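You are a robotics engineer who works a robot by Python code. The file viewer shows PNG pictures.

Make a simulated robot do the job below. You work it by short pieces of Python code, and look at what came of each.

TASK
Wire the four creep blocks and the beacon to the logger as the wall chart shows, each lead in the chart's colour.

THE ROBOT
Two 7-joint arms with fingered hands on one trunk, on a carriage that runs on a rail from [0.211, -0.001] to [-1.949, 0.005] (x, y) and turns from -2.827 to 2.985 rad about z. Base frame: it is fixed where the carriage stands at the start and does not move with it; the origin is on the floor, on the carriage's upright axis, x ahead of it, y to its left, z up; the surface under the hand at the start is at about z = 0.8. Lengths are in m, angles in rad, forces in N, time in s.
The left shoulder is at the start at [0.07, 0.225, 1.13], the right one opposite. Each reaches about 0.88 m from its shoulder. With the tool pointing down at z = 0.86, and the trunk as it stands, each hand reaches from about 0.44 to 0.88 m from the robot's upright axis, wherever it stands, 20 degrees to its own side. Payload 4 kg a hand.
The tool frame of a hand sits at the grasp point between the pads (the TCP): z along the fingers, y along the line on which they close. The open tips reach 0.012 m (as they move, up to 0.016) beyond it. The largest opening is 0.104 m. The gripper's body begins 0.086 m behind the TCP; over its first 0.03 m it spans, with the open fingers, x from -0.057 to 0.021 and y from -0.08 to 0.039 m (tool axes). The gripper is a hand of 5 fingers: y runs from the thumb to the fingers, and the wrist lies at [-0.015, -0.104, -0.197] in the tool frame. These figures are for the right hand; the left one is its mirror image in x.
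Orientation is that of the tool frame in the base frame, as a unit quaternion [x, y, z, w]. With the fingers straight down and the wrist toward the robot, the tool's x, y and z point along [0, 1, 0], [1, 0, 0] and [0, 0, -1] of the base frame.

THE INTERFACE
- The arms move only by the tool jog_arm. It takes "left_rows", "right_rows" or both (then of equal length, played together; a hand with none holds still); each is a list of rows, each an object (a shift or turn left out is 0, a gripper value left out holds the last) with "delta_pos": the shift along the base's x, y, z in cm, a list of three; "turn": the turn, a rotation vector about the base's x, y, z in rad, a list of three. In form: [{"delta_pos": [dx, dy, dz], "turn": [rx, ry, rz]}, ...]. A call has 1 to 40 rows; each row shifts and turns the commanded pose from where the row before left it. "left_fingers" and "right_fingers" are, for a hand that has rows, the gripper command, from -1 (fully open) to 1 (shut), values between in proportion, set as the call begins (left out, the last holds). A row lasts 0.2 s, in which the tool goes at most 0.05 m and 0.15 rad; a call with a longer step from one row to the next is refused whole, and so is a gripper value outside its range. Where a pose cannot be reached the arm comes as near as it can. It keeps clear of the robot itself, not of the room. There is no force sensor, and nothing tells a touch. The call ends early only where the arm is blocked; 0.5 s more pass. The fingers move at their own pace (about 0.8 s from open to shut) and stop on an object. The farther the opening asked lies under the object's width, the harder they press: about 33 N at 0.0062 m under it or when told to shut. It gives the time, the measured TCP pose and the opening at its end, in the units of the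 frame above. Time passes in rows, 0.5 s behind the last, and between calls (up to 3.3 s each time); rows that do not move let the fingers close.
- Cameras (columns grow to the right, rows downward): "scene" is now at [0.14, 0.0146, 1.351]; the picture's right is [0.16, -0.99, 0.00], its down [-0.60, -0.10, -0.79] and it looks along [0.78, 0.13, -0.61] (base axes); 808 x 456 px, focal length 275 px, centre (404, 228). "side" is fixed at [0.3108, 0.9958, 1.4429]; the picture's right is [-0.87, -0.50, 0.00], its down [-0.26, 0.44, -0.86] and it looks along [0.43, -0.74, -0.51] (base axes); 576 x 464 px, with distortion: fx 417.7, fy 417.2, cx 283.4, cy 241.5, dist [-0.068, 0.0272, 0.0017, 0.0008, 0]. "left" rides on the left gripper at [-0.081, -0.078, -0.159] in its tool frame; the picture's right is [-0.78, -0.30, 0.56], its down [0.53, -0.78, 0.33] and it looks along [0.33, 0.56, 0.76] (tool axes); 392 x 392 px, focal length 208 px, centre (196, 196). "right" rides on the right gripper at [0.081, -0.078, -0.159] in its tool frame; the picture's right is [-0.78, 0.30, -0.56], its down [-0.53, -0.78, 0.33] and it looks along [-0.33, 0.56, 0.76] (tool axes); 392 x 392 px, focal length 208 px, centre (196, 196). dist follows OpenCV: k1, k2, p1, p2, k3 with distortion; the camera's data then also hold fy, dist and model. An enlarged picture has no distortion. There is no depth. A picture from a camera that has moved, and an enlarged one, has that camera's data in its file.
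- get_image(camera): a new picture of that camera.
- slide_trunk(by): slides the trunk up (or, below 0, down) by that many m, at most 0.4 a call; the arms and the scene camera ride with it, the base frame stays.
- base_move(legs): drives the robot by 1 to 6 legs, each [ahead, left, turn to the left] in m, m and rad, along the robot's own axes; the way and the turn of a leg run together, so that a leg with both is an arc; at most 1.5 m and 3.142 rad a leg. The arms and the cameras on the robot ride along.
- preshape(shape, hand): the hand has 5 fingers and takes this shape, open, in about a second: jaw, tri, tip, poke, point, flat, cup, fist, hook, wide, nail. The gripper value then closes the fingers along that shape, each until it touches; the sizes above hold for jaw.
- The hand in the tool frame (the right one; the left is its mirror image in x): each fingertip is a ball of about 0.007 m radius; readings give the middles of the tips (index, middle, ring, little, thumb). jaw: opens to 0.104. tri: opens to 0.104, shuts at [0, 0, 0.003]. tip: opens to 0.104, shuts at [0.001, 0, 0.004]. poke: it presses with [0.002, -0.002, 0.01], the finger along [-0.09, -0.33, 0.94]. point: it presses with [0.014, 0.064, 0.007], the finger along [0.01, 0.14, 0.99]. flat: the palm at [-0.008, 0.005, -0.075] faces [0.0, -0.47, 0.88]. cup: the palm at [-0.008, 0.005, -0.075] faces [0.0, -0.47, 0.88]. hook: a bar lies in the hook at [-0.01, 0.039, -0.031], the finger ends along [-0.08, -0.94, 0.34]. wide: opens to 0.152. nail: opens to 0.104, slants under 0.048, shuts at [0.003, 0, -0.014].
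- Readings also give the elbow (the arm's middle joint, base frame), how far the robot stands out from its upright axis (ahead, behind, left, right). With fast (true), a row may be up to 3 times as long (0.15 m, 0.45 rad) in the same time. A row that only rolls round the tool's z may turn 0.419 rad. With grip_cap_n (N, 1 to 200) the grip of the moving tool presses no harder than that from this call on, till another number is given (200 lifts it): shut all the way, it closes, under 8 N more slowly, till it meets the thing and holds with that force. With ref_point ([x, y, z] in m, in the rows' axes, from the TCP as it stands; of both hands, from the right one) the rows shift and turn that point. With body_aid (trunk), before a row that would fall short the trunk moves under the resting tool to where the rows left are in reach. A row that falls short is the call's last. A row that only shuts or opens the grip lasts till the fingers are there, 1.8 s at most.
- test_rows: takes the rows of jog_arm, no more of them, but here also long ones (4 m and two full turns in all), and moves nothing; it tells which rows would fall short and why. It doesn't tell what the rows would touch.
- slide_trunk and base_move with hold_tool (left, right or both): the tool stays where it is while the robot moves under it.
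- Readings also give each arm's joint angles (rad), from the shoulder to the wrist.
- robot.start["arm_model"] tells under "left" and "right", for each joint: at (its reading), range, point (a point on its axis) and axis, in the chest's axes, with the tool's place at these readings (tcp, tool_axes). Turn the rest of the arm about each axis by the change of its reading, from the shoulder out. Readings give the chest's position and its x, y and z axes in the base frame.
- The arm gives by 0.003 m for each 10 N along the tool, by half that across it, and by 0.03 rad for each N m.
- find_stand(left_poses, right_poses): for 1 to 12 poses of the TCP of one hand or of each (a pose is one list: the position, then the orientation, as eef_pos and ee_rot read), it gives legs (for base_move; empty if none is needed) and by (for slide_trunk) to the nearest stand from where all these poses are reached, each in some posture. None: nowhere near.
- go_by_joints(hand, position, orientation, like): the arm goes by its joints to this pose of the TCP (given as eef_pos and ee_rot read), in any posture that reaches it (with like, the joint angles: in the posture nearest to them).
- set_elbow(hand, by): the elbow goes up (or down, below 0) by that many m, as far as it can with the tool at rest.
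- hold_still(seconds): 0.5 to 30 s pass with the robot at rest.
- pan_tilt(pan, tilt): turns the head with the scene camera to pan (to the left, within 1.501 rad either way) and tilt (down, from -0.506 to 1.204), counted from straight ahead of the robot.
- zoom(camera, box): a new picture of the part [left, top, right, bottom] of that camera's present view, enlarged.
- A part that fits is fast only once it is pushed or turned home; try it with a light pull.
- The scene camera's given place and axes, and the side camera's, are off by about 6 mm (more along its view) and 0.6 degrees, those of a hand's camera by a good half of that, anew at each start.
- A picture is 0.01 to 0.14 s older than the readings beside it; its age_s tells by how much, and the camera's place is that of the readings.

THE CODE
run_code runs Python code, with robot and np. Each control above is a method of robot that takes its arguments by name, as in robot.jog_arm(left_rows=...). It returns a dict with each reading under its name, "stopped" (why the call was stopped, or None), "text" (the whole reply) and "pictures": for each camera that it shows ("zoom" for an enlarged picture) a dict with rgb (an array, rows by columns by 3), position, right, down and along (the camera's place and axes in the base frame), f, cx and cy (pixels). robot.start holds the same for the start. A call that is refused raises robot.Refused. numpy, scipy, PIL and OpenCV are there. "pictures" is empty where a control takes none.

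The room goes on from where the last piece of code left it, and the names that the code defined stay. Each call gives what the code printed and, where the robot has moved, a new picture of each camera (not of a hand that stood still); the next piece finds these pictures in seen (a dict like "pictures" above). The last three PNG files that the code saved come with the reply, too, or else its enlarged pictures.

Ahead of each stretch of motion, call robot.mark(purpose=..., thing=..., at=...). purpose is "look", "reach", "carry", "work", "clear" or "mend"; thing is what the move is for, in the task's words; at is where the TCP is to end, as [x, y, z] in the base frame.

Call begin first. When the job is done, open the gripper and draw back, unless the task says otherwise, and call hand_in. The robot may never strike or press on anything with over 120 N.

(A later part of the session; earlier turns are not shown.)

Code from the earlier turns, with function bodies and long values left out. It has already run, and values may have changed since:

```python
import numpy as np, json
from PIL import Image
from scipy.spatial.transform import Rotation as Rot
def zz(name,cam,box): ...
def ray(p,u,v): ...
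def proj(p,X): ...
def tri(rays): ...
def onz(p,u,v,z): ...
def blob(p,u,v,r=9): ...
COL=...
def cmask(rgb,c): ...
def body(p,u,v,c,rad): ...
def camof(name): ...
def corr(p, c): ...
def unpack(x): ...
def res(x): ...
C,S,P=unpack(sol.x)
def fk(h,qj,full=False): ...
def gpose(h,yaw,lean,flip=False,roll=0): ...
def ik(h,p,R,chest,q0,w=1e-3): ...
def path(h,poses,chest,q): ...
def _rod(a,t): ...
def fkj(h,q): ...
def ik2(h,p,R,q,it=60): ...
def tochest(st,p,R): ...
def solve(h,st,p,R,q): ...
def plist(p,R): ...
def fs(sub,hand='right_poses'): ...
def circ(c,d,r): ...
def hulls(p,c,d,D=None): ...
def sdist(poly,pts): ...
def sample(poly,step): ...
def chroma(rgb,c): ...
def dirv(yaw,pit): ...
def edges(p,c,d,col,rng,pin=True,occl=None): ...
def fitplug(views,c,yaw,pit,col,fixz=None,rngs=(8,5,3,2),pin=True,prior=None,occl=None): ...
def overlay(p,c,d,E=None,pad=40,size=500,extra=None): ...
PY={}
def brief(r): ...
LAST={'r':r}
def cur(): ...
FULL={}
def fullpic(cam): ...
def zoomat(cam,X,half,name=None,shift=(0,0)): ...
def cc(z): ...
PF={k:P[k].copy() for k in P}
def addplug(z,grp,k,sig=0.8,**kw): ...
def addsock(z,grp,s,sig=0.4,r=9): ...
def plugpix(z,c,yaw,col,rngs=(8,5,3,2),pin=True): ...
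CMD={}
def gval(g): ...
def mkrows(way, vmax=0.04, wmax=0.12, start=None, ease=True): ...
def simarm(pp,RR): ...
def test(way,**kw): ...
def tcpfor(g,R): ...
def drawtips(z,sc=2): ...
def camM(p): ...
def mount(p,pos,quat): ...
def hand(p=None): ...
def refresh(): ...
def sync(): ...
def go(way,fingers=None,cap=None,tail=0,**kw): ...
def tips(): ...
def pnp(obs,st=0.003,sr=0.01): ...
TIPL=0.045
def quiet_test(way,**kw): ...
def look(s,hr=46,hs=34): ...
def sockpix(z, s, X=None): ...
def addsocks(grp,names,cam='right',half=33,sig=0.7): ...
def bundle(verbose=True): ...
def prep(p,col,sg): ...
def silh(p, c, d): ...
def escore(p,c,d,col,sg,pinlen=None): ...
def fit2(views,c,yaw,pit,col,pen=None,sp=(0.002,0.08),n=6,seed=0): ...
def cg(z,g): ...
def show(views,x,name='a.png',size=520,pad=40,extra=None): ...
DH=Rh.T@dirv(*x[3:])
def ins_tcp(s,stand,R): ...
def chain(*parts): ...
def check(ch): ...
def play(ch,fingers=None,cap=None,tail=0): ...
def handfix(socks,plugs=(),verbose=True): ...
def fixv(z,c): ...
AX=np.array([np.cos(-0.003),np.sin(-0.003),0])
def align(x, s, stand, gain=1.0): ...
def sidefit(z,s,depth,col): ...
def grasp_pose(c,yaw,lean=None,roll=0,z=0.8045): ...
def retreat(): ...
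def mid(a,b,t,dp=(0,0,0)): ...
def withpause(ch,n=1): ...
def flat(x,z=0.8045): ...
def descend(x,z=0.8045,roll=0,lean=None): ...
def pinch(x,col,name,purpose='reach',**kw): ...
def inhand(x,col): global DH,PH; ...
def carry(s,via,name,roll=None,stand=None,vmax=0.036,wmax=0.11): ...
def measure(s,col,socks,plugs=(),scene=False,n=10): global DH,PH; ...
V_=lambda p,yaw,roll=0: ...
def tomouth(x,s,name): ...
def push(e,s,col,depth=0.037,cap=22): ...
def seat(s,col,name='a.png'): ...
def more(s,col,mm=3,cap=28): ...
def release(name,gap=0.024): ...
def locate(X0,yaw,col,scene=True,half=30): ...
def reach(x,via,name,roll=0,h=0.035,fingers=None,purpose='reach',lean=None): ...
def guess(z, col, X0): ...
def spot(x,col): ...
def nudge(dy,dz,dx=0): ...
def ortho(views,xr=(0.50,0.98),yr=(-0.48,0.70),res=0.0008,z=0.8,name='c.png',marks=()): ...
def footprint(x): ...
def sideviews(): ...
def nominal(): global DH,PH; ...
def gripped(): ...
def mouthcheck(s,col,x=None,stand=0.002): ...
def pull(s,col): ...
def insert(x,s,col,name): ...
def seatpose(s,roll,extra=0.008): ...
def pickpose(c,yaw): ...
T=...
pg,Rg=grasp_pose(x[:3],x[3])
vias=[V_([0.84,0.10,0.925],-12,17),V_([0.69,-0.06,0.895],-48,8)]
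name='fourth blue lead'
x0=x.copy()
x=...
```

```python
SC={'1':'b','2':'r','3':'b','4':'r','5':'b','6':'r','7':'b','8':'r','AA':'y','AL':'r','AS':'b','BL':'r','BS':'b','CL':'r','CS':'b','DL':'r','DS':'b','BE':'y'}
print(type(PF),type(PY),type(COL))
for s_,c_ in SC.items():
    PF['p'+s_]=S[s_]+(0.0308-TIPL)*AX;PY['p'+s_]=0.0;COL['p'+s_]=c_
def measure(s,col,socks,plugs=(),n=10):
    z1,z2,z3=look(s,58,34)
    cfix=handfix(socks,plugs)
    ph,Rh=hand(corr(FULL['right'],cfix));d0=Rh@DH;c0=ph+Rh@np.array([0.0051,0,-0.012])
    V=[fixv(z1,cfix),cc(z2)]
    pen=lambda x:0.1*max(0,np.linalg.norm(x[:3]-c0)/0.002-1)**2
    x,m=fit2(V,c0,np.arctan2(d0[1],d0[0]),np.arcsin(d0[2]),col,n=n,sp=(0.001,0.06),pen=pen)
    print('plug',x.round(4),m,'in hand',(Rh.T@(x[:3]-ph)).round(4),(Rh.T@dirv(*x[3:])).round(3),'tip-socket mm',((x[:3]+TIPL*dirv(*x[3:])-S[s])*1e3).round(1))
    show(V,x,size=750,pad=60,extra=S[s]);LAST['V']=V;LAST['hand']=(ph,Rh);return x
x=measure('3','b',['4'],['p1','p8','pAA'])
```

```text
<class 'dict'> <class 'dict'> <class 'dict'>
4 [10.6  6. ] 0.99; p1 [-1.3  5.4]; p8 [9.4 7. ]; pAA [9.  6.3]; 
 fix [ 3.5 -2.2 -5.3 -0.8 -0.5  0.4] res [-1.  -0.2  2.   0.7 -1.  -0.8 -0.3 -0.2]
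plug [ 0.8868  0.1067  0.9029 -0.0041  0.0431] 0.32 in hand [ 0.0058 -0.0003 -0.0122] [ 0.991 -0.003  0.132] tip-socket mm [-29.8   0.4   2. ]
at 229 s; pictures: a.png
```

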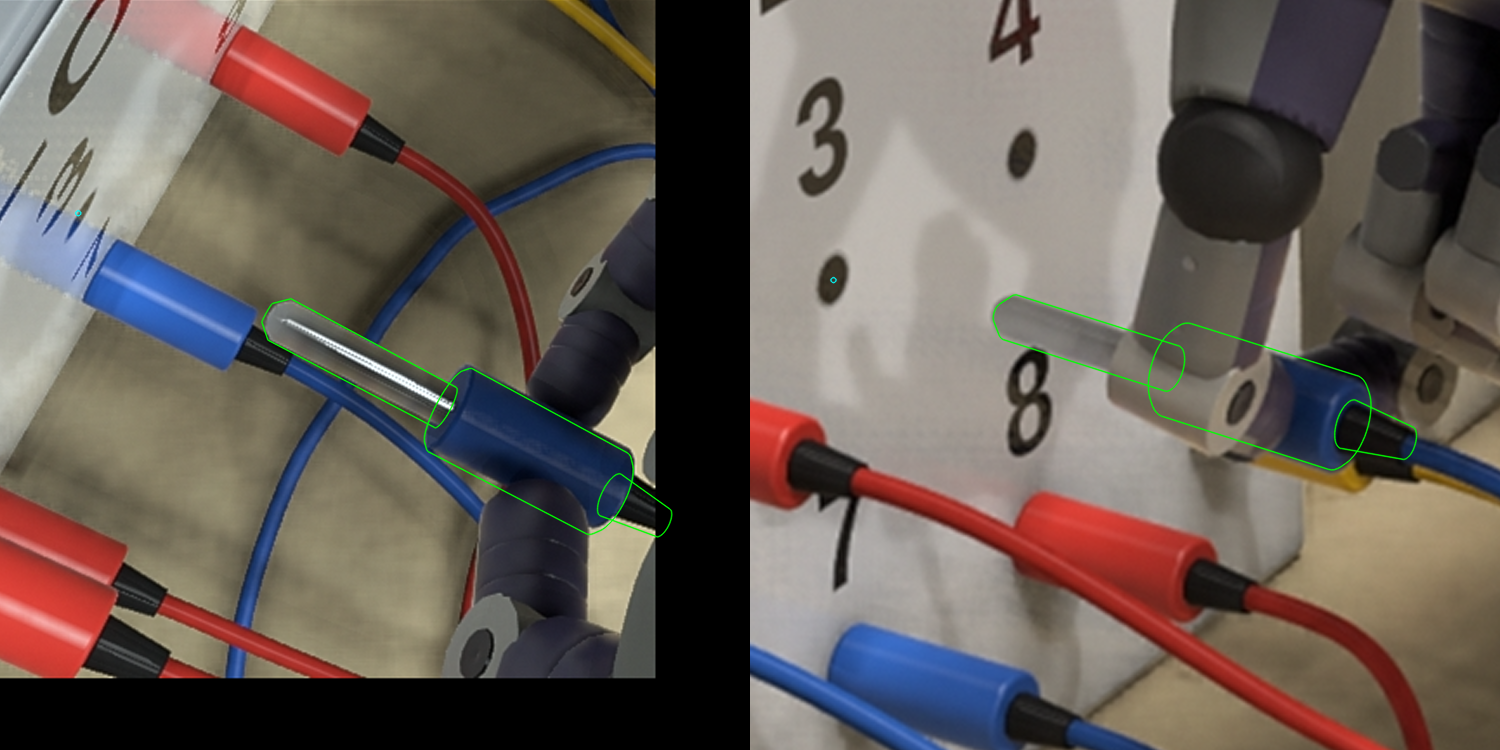

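```python
pe,Re=align(x,'3',0.003)
ch=chain(([(pe-0.012*AX,Re),(pe,Re),(pe+0.043*AX,Re)],0.011));ok=check(ch)
if ok: e=insert(x,'3','b',name)
```

```text
7 rows ok | model err 0.0000 margin 0.60 elbow max x 0.75 min y -0.13 min z 1.24 wrist max x 0.91 min z 1.11
t 229.8 3 rows; stopped None pos [0.9101 0.1122 0.8912] err mm [ 2.1  2.  -0.3] [1.6 2.5 0.7] mrad [-7. -4. -1.] gap 0.0092 
   q [0.009, 1.901, -0.389, 1.738, -1.484, 1.422, -0.211] elbow [0.7489, -0.1268, 1.2305] chest z 1.1295 tips [0.0035, 0.0107, -0.0128] [0.0028, -0.0137, -0.0149]
tip-socket mm [-1.8  0.1  0.7] least miss [-1.7 -0.3  0.5] yaw,pitch [-0.008  0.022] 0.23
t 232.1 9 rows; stopped None pos [0.9455 0.112  0.8915] err mm [-3.9  1.8  0.3] [-4.9  1.6  0.6] mrad [-9. -4. -1.] gap 0.0073 
   q [-0.096, 1.841, -0.258, 1.581, -1.513, 1.466, -0.318] elbow [0.7602, -0.1166, 1.2134] chest z 1.1305 tips [0.003, 0.0111, -0.0133] [0.0014, -0.0103, -0.0157]
depth mm 31.0 dz 0.4 yaw,pitch [ 0.005 -0.016] 0.15
t 233.2 2 rows; stopped None pos [0.9423 0.1118 0.8904] err mm [ 1.4  1.5 -0.8] [1.7 1.8 0.1] mrad [-8. -9.  0.] gap 0.0084 
   q [-0.07, 1.852, -0.29, 1.606, -1.51, 1.456, -0.304] elbow [0.7551, -0.1213, 1.2172] chest z 1.1295 tips [0.0032, 0.0109, -0.0129] [0.0025, -0.0133, -0.0153]
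depth mm 31.2 dz -0.0 yaw,pitch [-0.  0.] 0.16
at 233 s; pictures: scene, right, side, c.png, a.png, b.png
```

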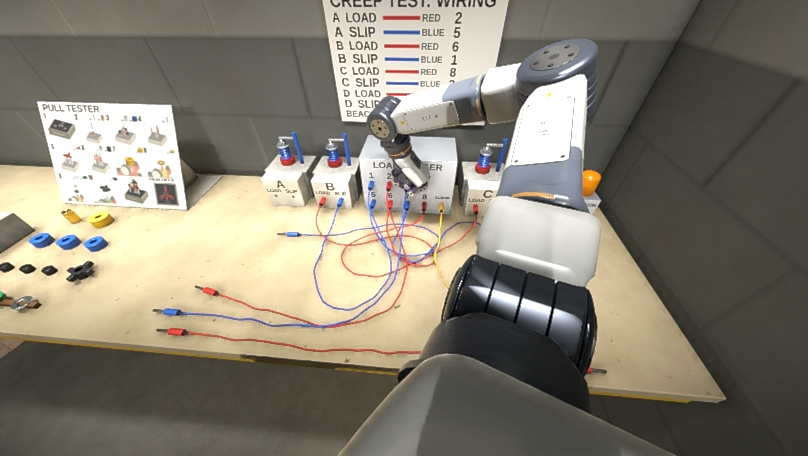

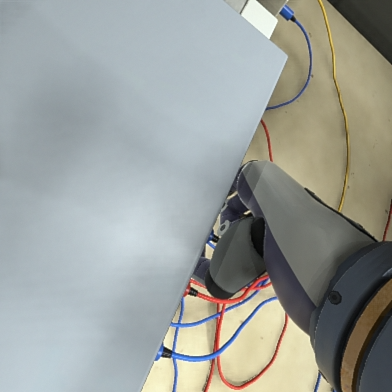

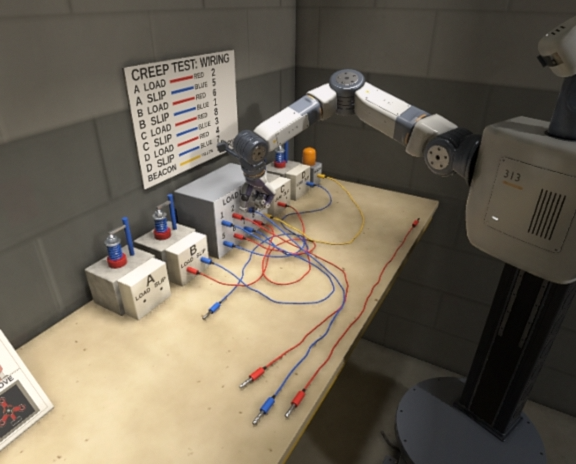

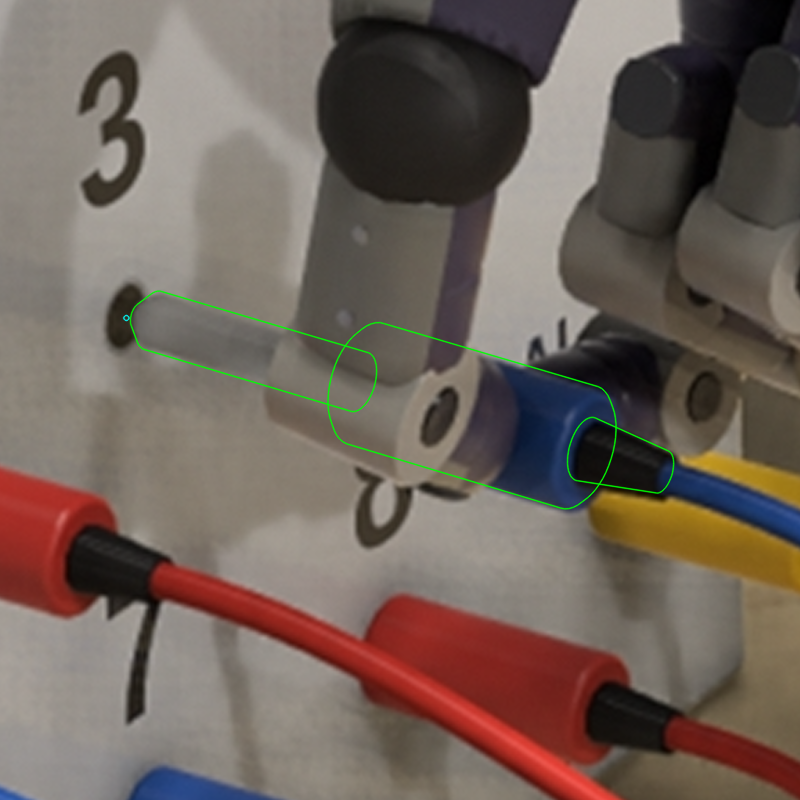

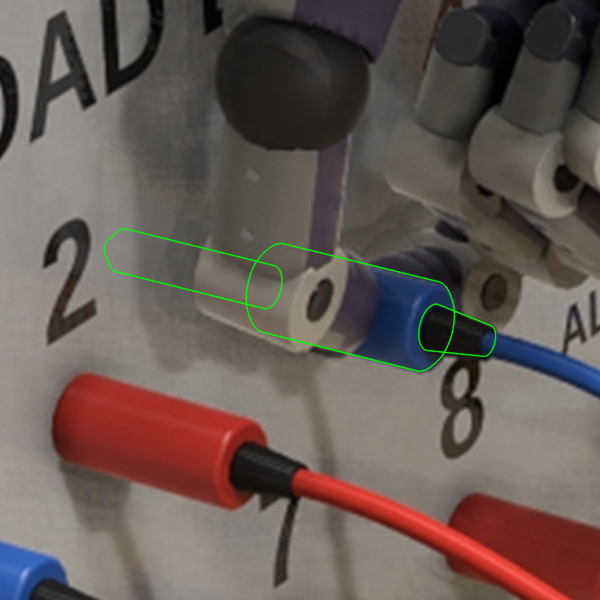

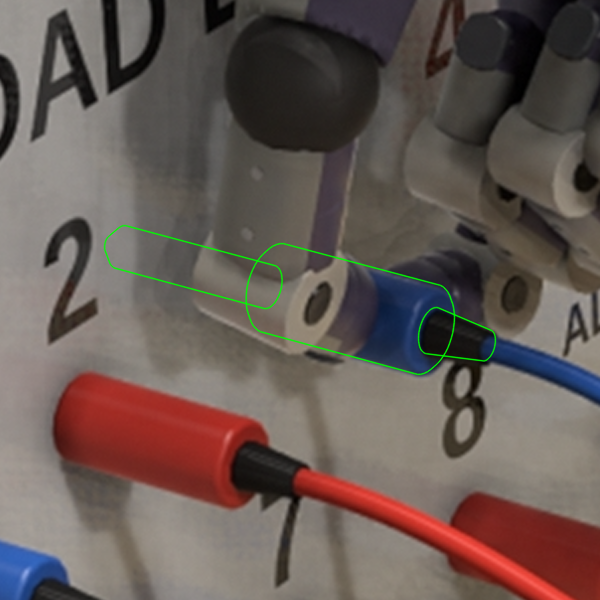

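```python
release(name)
x=locate(np.array([0.535,-0.247,0.8045]),-1.57,'r',scene=False)
ortho(sideviews(),marks=footprint(x),name='a.png',z=0.802)
pg,Rg=grasp_pose(x[:3],x[3]);print(pg,CMD['p'])
vias=[V_([0.84,0.05,0.925],-12,17),V_([0.67,-0.11,0.89],-50,8)]
ok=check(chain((vias+[(pg+[0,0,0.035],Rg)],0.042,dict(wmax=0.135)),([(pg,Rg)],0.012)))
```

```text
t 235.0 3 rows; stopped None pos [0.9281 0.1024 0.9169] err mm [ 1.   1.6 -0.3] [-0.1  1.  -0.3] mrad [-8. -6.  1.] gap 0.0252 
   q [0.059, 1.934, -0.414, 1.681, -1.447, 1.449, -0.297] elbow [0.7466, -0.1307, 1.2482] chest z 1.1295 tips [0.0028, 0.0205, -0.0144] [0.0029, -0.0189, -0.015]
located [ 5.3700e-01 -2.4680e-01  8.0450e-01 -1.6062e+00 -9.0000e-04] 0.64
[ 0.53537647 -0.24378851  0.78969934] [0.92713945 0.10080665 0.91727775]
17 rows ok | model err 0.0000 margin 0.02 elbow max x 0.74 min y -0.22 min z 1.25 wrist max x 0.89 min z 0.98
at 235 s; pictures: scene, right, side, c.png, a.png
```

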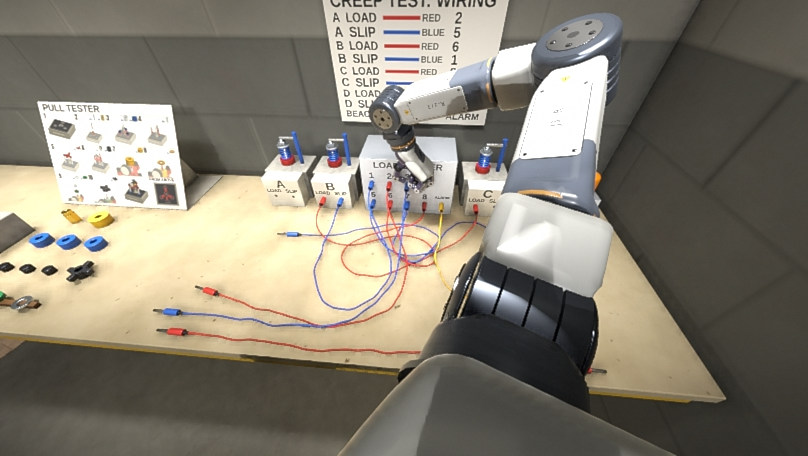

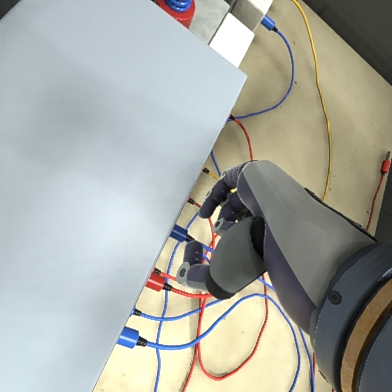

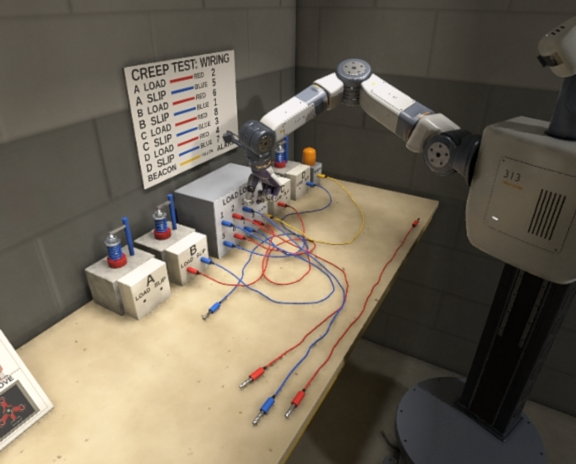

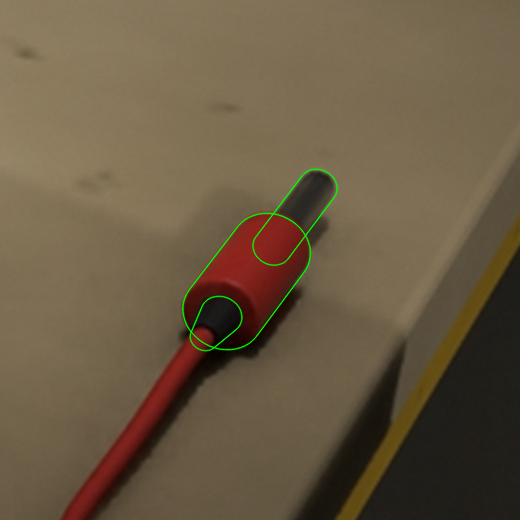

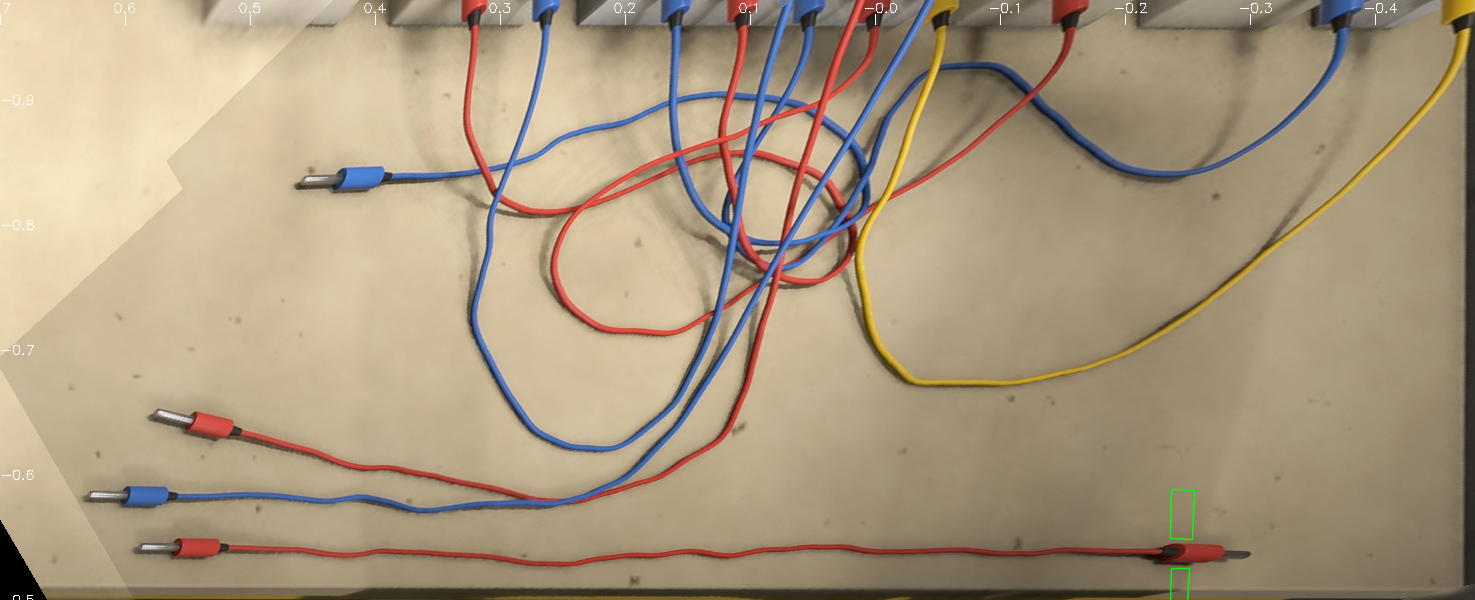

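```python
name='fourth red lead';x0=x.copy()
reach(x,vias,name,fingers=gval(0.022))
x=spot(x,'r');print(x0.round(4))
```

```text
14 rows ok | model err 0.0000 margin 0.02 elbow max x 0.74 min y -0.22 min z 1.25 wrist max x 0.89 min z 1.02
t 238.2 14 rows; stopped None pos [ 0.5362 -0.2429  0.8234] err mm [ 0.8  0.9 -1.3] [ 0.1  2.2 -1.1] mrad [-3.  2. -1.] gap 0.0235 
   q [0.471, 2.382, -2.096, 2.36, -1.091, 0.696, 0.471] elbow [0.6295, -0.2186, 1.3362] chest z 1.1307 tips [0.0027, 0.0184, -0.0145] [0.003, -0.0197, -0.0155]
spot [ 5.3580e-01 -2.4480e-01  8.0450e-01 -1.6067e+00 -1.0000e-04] 0.44
[ 5.3700e-01 -2.4680e-01  8.0450e-01 -1.6062e+00 -9.0000e-04]
at 238 s; pictures: scene, right, side, a.png
```

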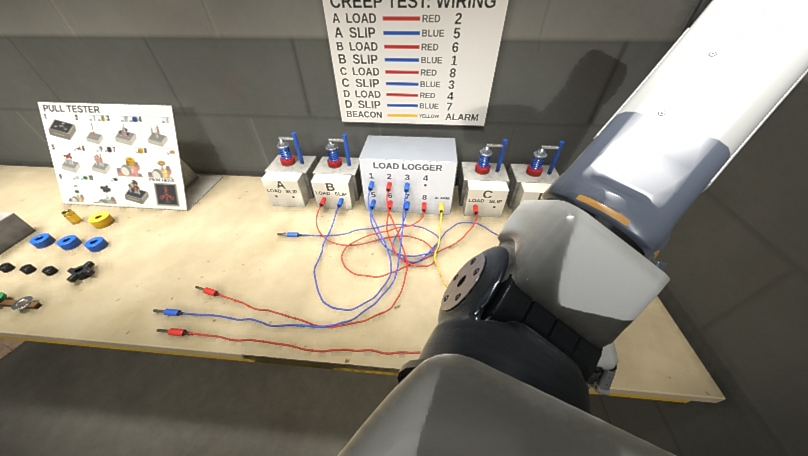

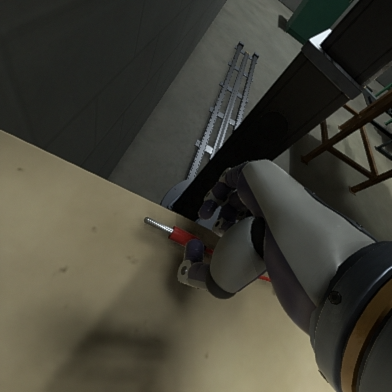

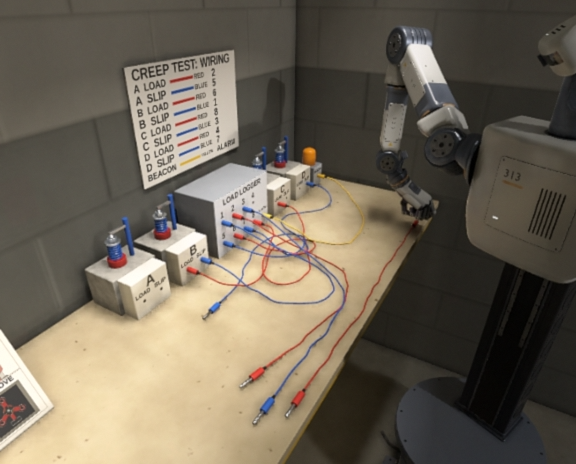

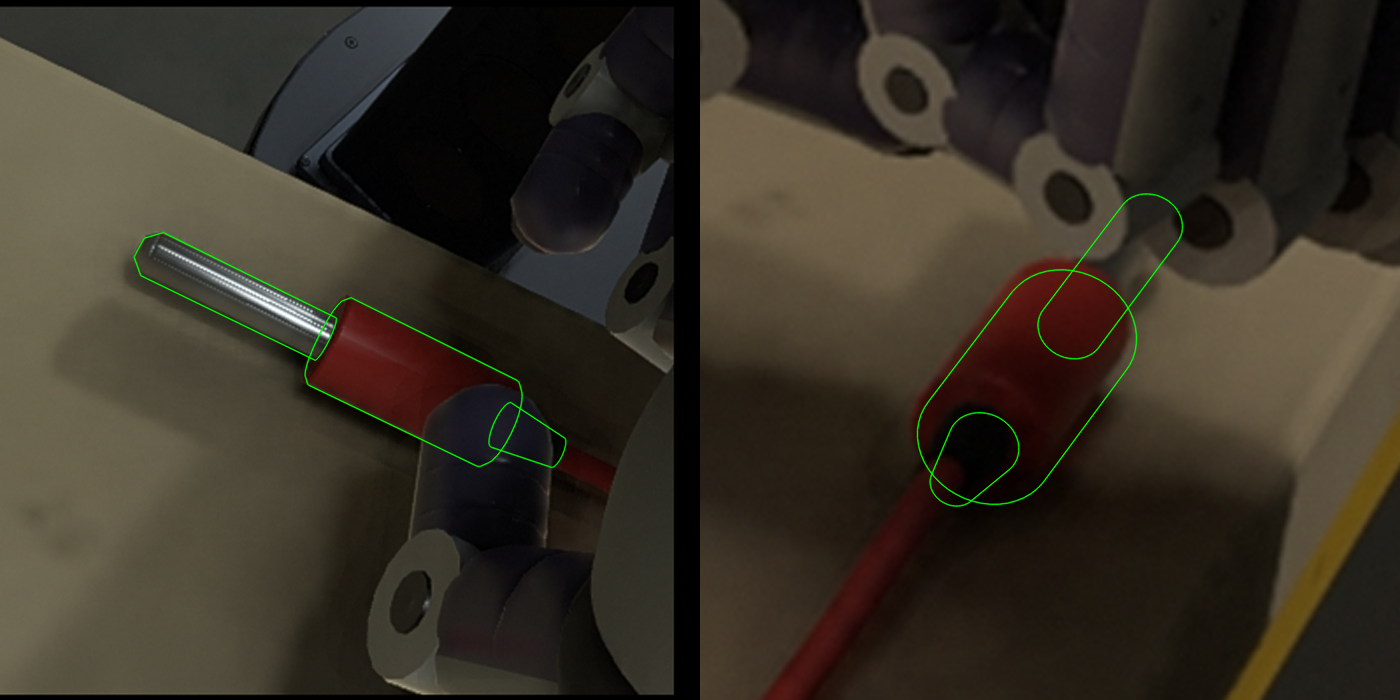

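```python
y=pinch(x,'r',name)
if gripped():
    nominal()
    carry('4',[V_([0.69,-0.21,0.872],-60,8),V_([0.82,-0.06,0.91],-22,18)],name,roll=np.radians(20))
    x=measure('4','r',['4'],['p2','pAA','pCL'])
```

```text
t 239.3 3 rows; stopped None pos [ 0.5339 -0.2434  0.7913] err mm [ 0.  -0.2  1.6] [0.3 2.7 2.8] mrad [-5.  2.  1.] gap 0.0237 
   q [0.49, 2.251, -2.15, 2.314, -1.126, 0.602, 0.532] elbow [0.6578, -0.2196, 1.3023] chest z 1.1297 tips [0.0029, 0.0178, -0.0136] [0.0031, -0.019, -0.0162]
t 240.1 1 rows; stopped None pos [ 0.5334 -0.2419  0.7915] err mm [-0.4  1.3  1.8] [-0.6  2.3  2.7] mrad [-7.  3.  1.] gap 0.0131 
   q [0.49, 2.25, -2.15, 2.314, -1.126, 0.606, 0.532] elbow [0.6578, -0.2196, 1.3023] chest z 1.1297 tips [0.0033, 0.011, -0.0141] [0.0025, -0.0152, -0.0162]
plug [ 5.3260e-01 -2.4410e-01  8.0490e-01 -1.5919e+00 -3.0000e-04] 0.42 in hand [ 0.0047  0.0009 -0.0128] [ 0.983 -0.014  0.181] tips z [0.806  0.8079]
grip ok
19 rows ok | model err 0.0000 margin 0.05 elbow max x 0.72 min y -0.21 min z 1.29 wrist max x 0.83 min z 0.98
t 244.4 19 rows; stopped None pos [0.8825 0.0633 0.8909] err mm [ 0.9  2.7 -0.5] [0.7 2.9 2. ] mrad [-10.  -5.  -4.] gap 0.0101 
   q [0.169, 2.082, -0.705, 1.937, -1.461, 1.218, -0.157] elbow [0.7204, -0.1451, 1.2842] chest z 1.1298 tips [0.0033, 0.011, -0.0141] [0.003, -0.0141, -0.0155]
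4 [6.6 5.6] 0.76; p2 [9.6 1.8]; pAA [6.2 5. ]; pCL [5.7 6.2]; 
 fix [ 1.  -1.7 -0.5 -0.4 -0.6 -0.6] res [ 0.5 -0.1 -0.3  0.3 -0.6 -0.2 -0.7 -0.4]
plug [ 0.8862  0.0588  0.9042 -0.0232  0.0401] 0.36 in hand [ 0.005  -0.0002 -0.0129] [0.991 0.008 0.136] tip-socket mm [-30.1   1.7   3.2]
at 244 s; pictures: scene, right, side, b.png, a.png
```

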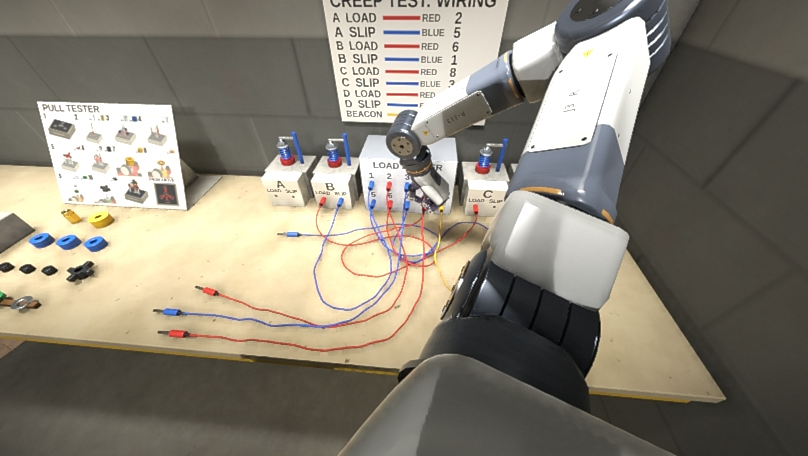

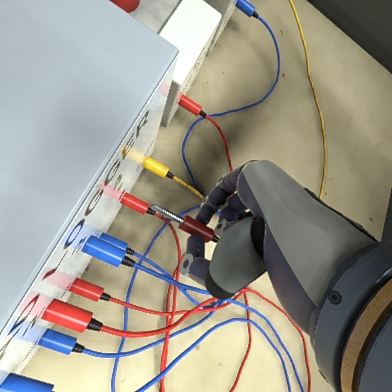

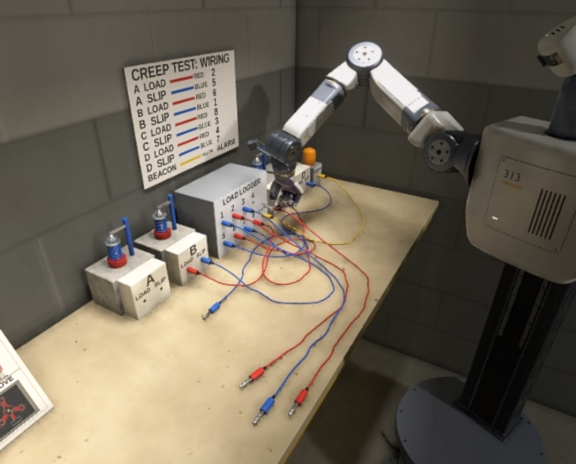

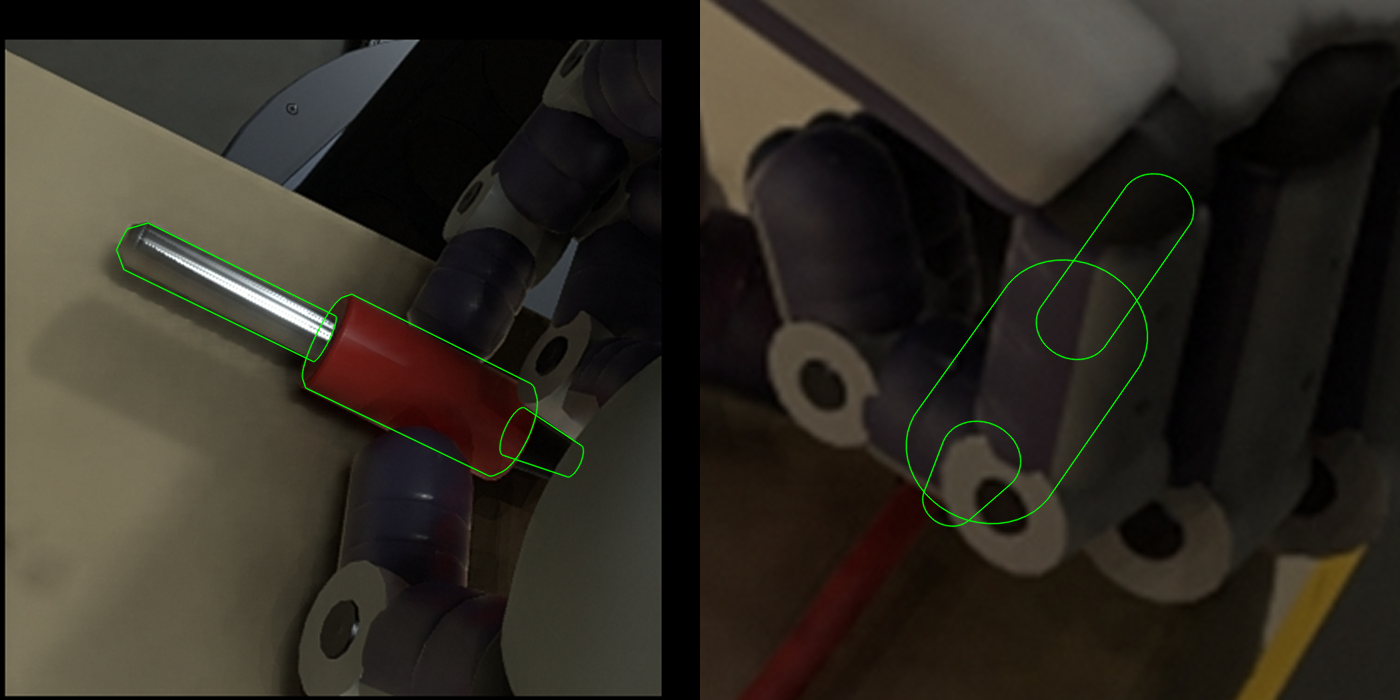

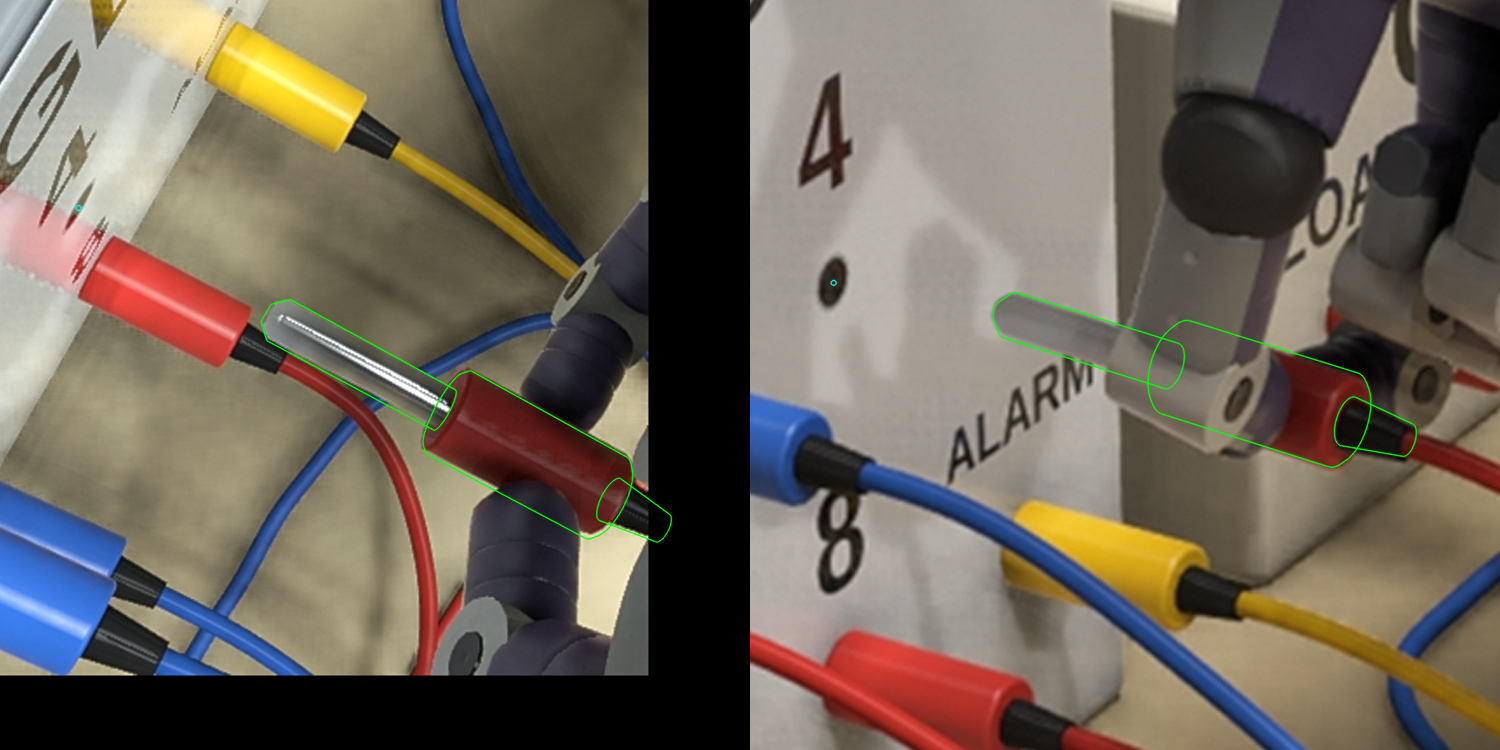

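```python
pe,Re=align(x,'4',0.003)
ch=chain(([(pe-0.012*AX,Re),(pe,Re),(pe+0.043*AX,Re)],0.011));ok=check(ch)
if ok: e=insert(x,'4','r',name)
```

```text
7 rows ok | model err 0.0000 margin 0.48 elbow max x 0.74 min y -0.15 min z 1.26 wrist max x 0.91 min z 1.11
t 245.5 3 rows; stopped None pos [0.9087 0.0599 0.8907] err mm [0.6 2.1 0.5] [-0.7  3.1  1.8] mrad [-5. -4.  2.] gap 0.0101 
   q [0.169, 2.042, -0.7, 1.813, -1.417, 1.244, -0.304] elbow [0.7282, -0.1439, 1.2727] chest z 1.1298 tips [0.0033, 0.011, -0.0141] [0.003, -0.0141, -0.0155]
tip-socket mm [-2.7 -0.8  1.6] least miss [-2.4 -0.9  1.6] yaw,pitch [0.    0.017] 0.24
t 246.1 1 rows; stopped None pos [0.9091 0.0598 0.8914] err mm [1.  1.3 2.7] [-0.1  2.2  3.3] mrad [-6. -4.  1.] gap 0.0101 
   q [0.168, 2.04, -0.7, 1.812, -1.419, 1.244, -0.302] elbow [0.7258, -0.1417, 1.2726] chest z 1.1298 tips [0.0033, 0.011, -0.0141] [0.003, -0.0141, -0.0155]
tip-socket mm [-2.8 -0.5  0.7] least miss [-2.4 -0.4  0.7] yaw,pitch [-0.004  0.019] 0.24
t 248.2 9 rows; stopped None pos [0.9441 0.0609 0.8892] err mm [-5.9  2.2  1. ] [-6.8  2.9  2.2] mrad [-5. -3. -4.] gap 0.0061 
   q [0.12, 1.969, -0.634, 1.655, -1.426, 1.29, -0.398] elbow [0.7388, -0.139, 1.2531] chest z 1.1289 tips [0.0044, 0.0096, -0.0144] [0.0003, -0.0116, -0.0156]
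depth mm 28.3 dz 0.1 yaw,pitch [-0.    -0.004] 0.18
t 248.9 2 rows; stopped None pos [0.947  0.0602 0.8896] err mm [-6.1  1.5  1.4] [-6.3  3.1  2. ] mrad [-7. -2. -4.] gap 0.0062 
   q [0.115, 1.962, -0.627, 1.642, -1.428, 1.295, -0.405] elbow [0.7383, -0.1384, 1.2498] chest z 1.1289 tips [0.0044, 0.0096, -0.0144] [0.0008, -0.0113, -0.0158]
depth mm 30.4 dz -0.1 yaw,pitch [-0.     0.002] 0.18
t 249.8 2 rows; stopped None pos [0.945  0.0615 0.8908] err mm [2.3 2.8 2.6] [1.  2.  2.2] mrad [-3. -5. -0.] gap 0.0071 
   q [0.127, 1.979, -0.642, 1.667, -1.426, 1.283, -0.393] elbow [0.7389, -0.1396, 1.253] chest z 1.1308 tips [0.0034, 0.01, -0.014] [0.0014, -0.0133, -0.0145]
depth mm 30.3 dz -0.1 yaw,pitch [0.    0.002] 0.18
at 250 s; pictures: scene, right, side, c.png, a.png, b.png
```

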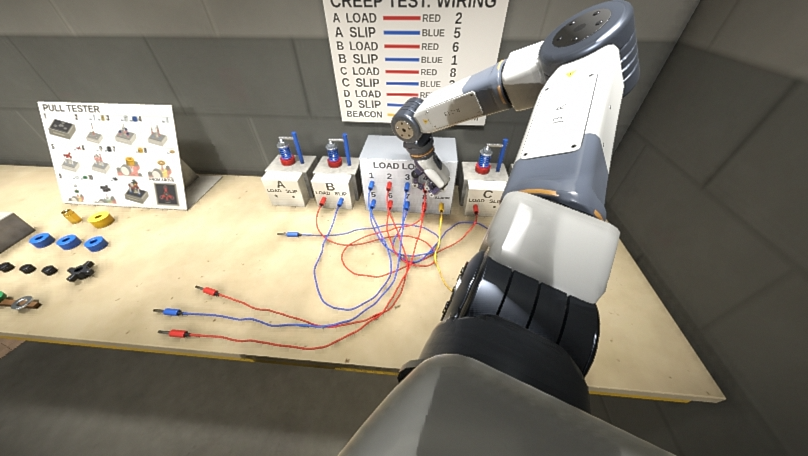

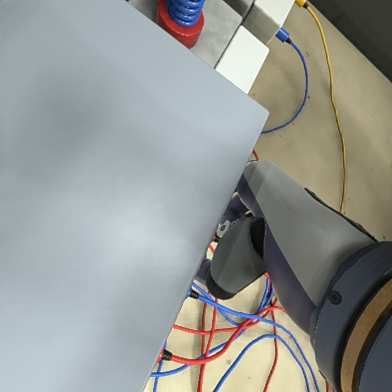

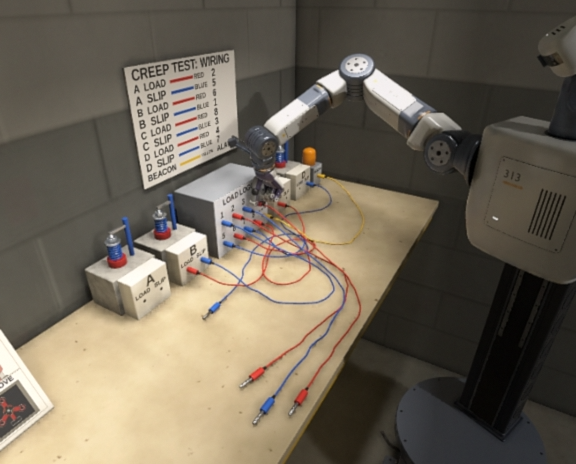

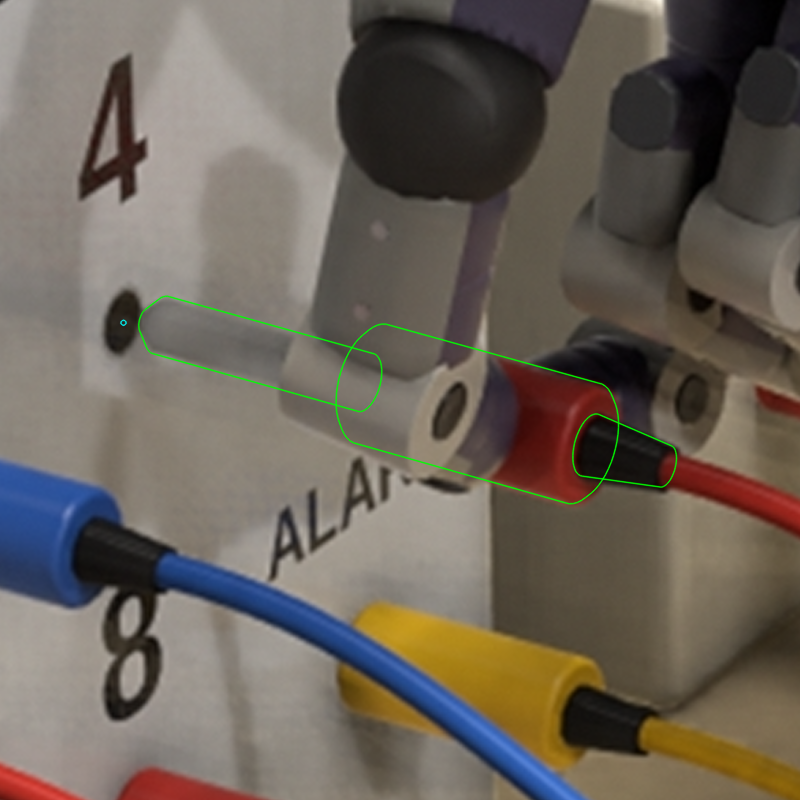

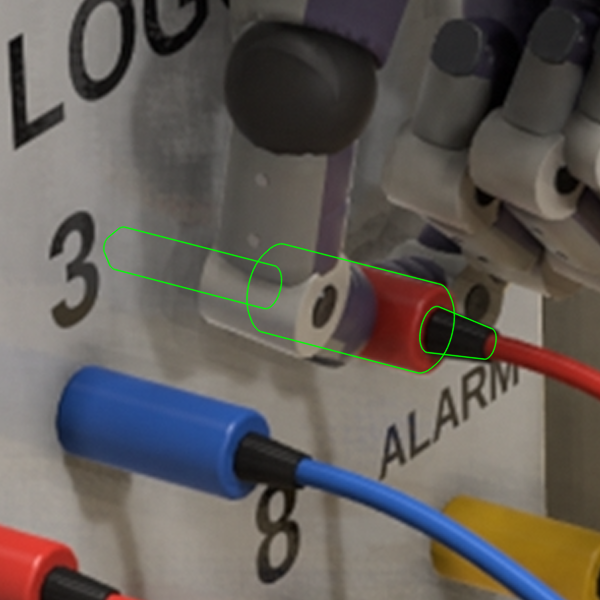

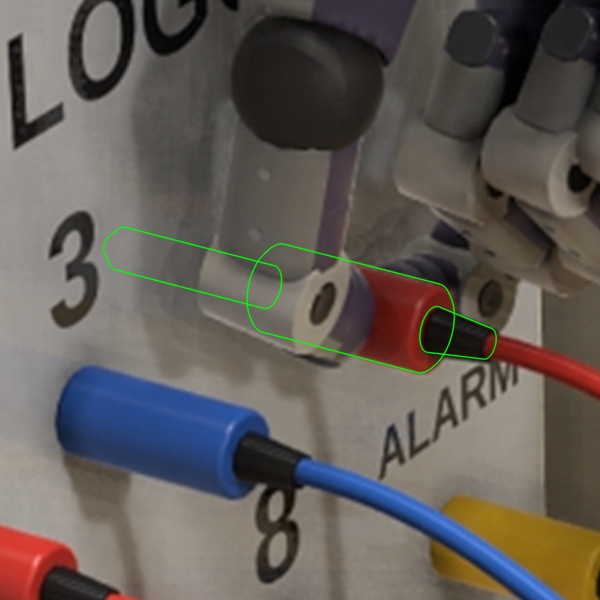

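```python
release(name)
refresh();zb=zoomat('side',S['3']-0.015*AX,40);Image.fromarray(zb['rgb']).resize((1152,928)).save('b.png')
x=locate(np.array([0.641,0.531,0.8045]),1.33,'r');XL7=x.copy()
ortho(sideviews(),marks=footprint(x),name='a.png',z=0.802)
nominal()
T['L7']=pickpose(x[:2],x[3])
ps=[list(T[k][0])+list(Rot.from_matrix(T[k][1]).as_quat()) for k in ('AL35','AS25','L7','L1','L8','L9','CS','DL')]
print(robot.find_stand(right_poses=[[float(v) for v in p] for p in ps])['text'])
```

```text
t 251.6 3 rows; stopped None pos [0.9307 0.0497 0.914 ] err mm [ 1.7  0.5 -0.3] [-1.1  1.4  1.2] mrad [-7. -5.  0.] gap 0.0246 
   q [0.195, 2.065, -0.705, 1.742, -1.375, 1.278, -0.398] elbow [0.7207, -0.149, 1.2791] chest z 1.1308 tips [0.0017, 0.0195, -0.0129] [0.0025, -0.0205, -0.0153]
located [0.6391 0.5346 0.8045 1.3437 0.005 ] 0.63
legs: [[0.0, 0.0, 0.524]]
by: -0.1
at 252 s; pictures: scene, right, side, b.png, c.png, a.png
```

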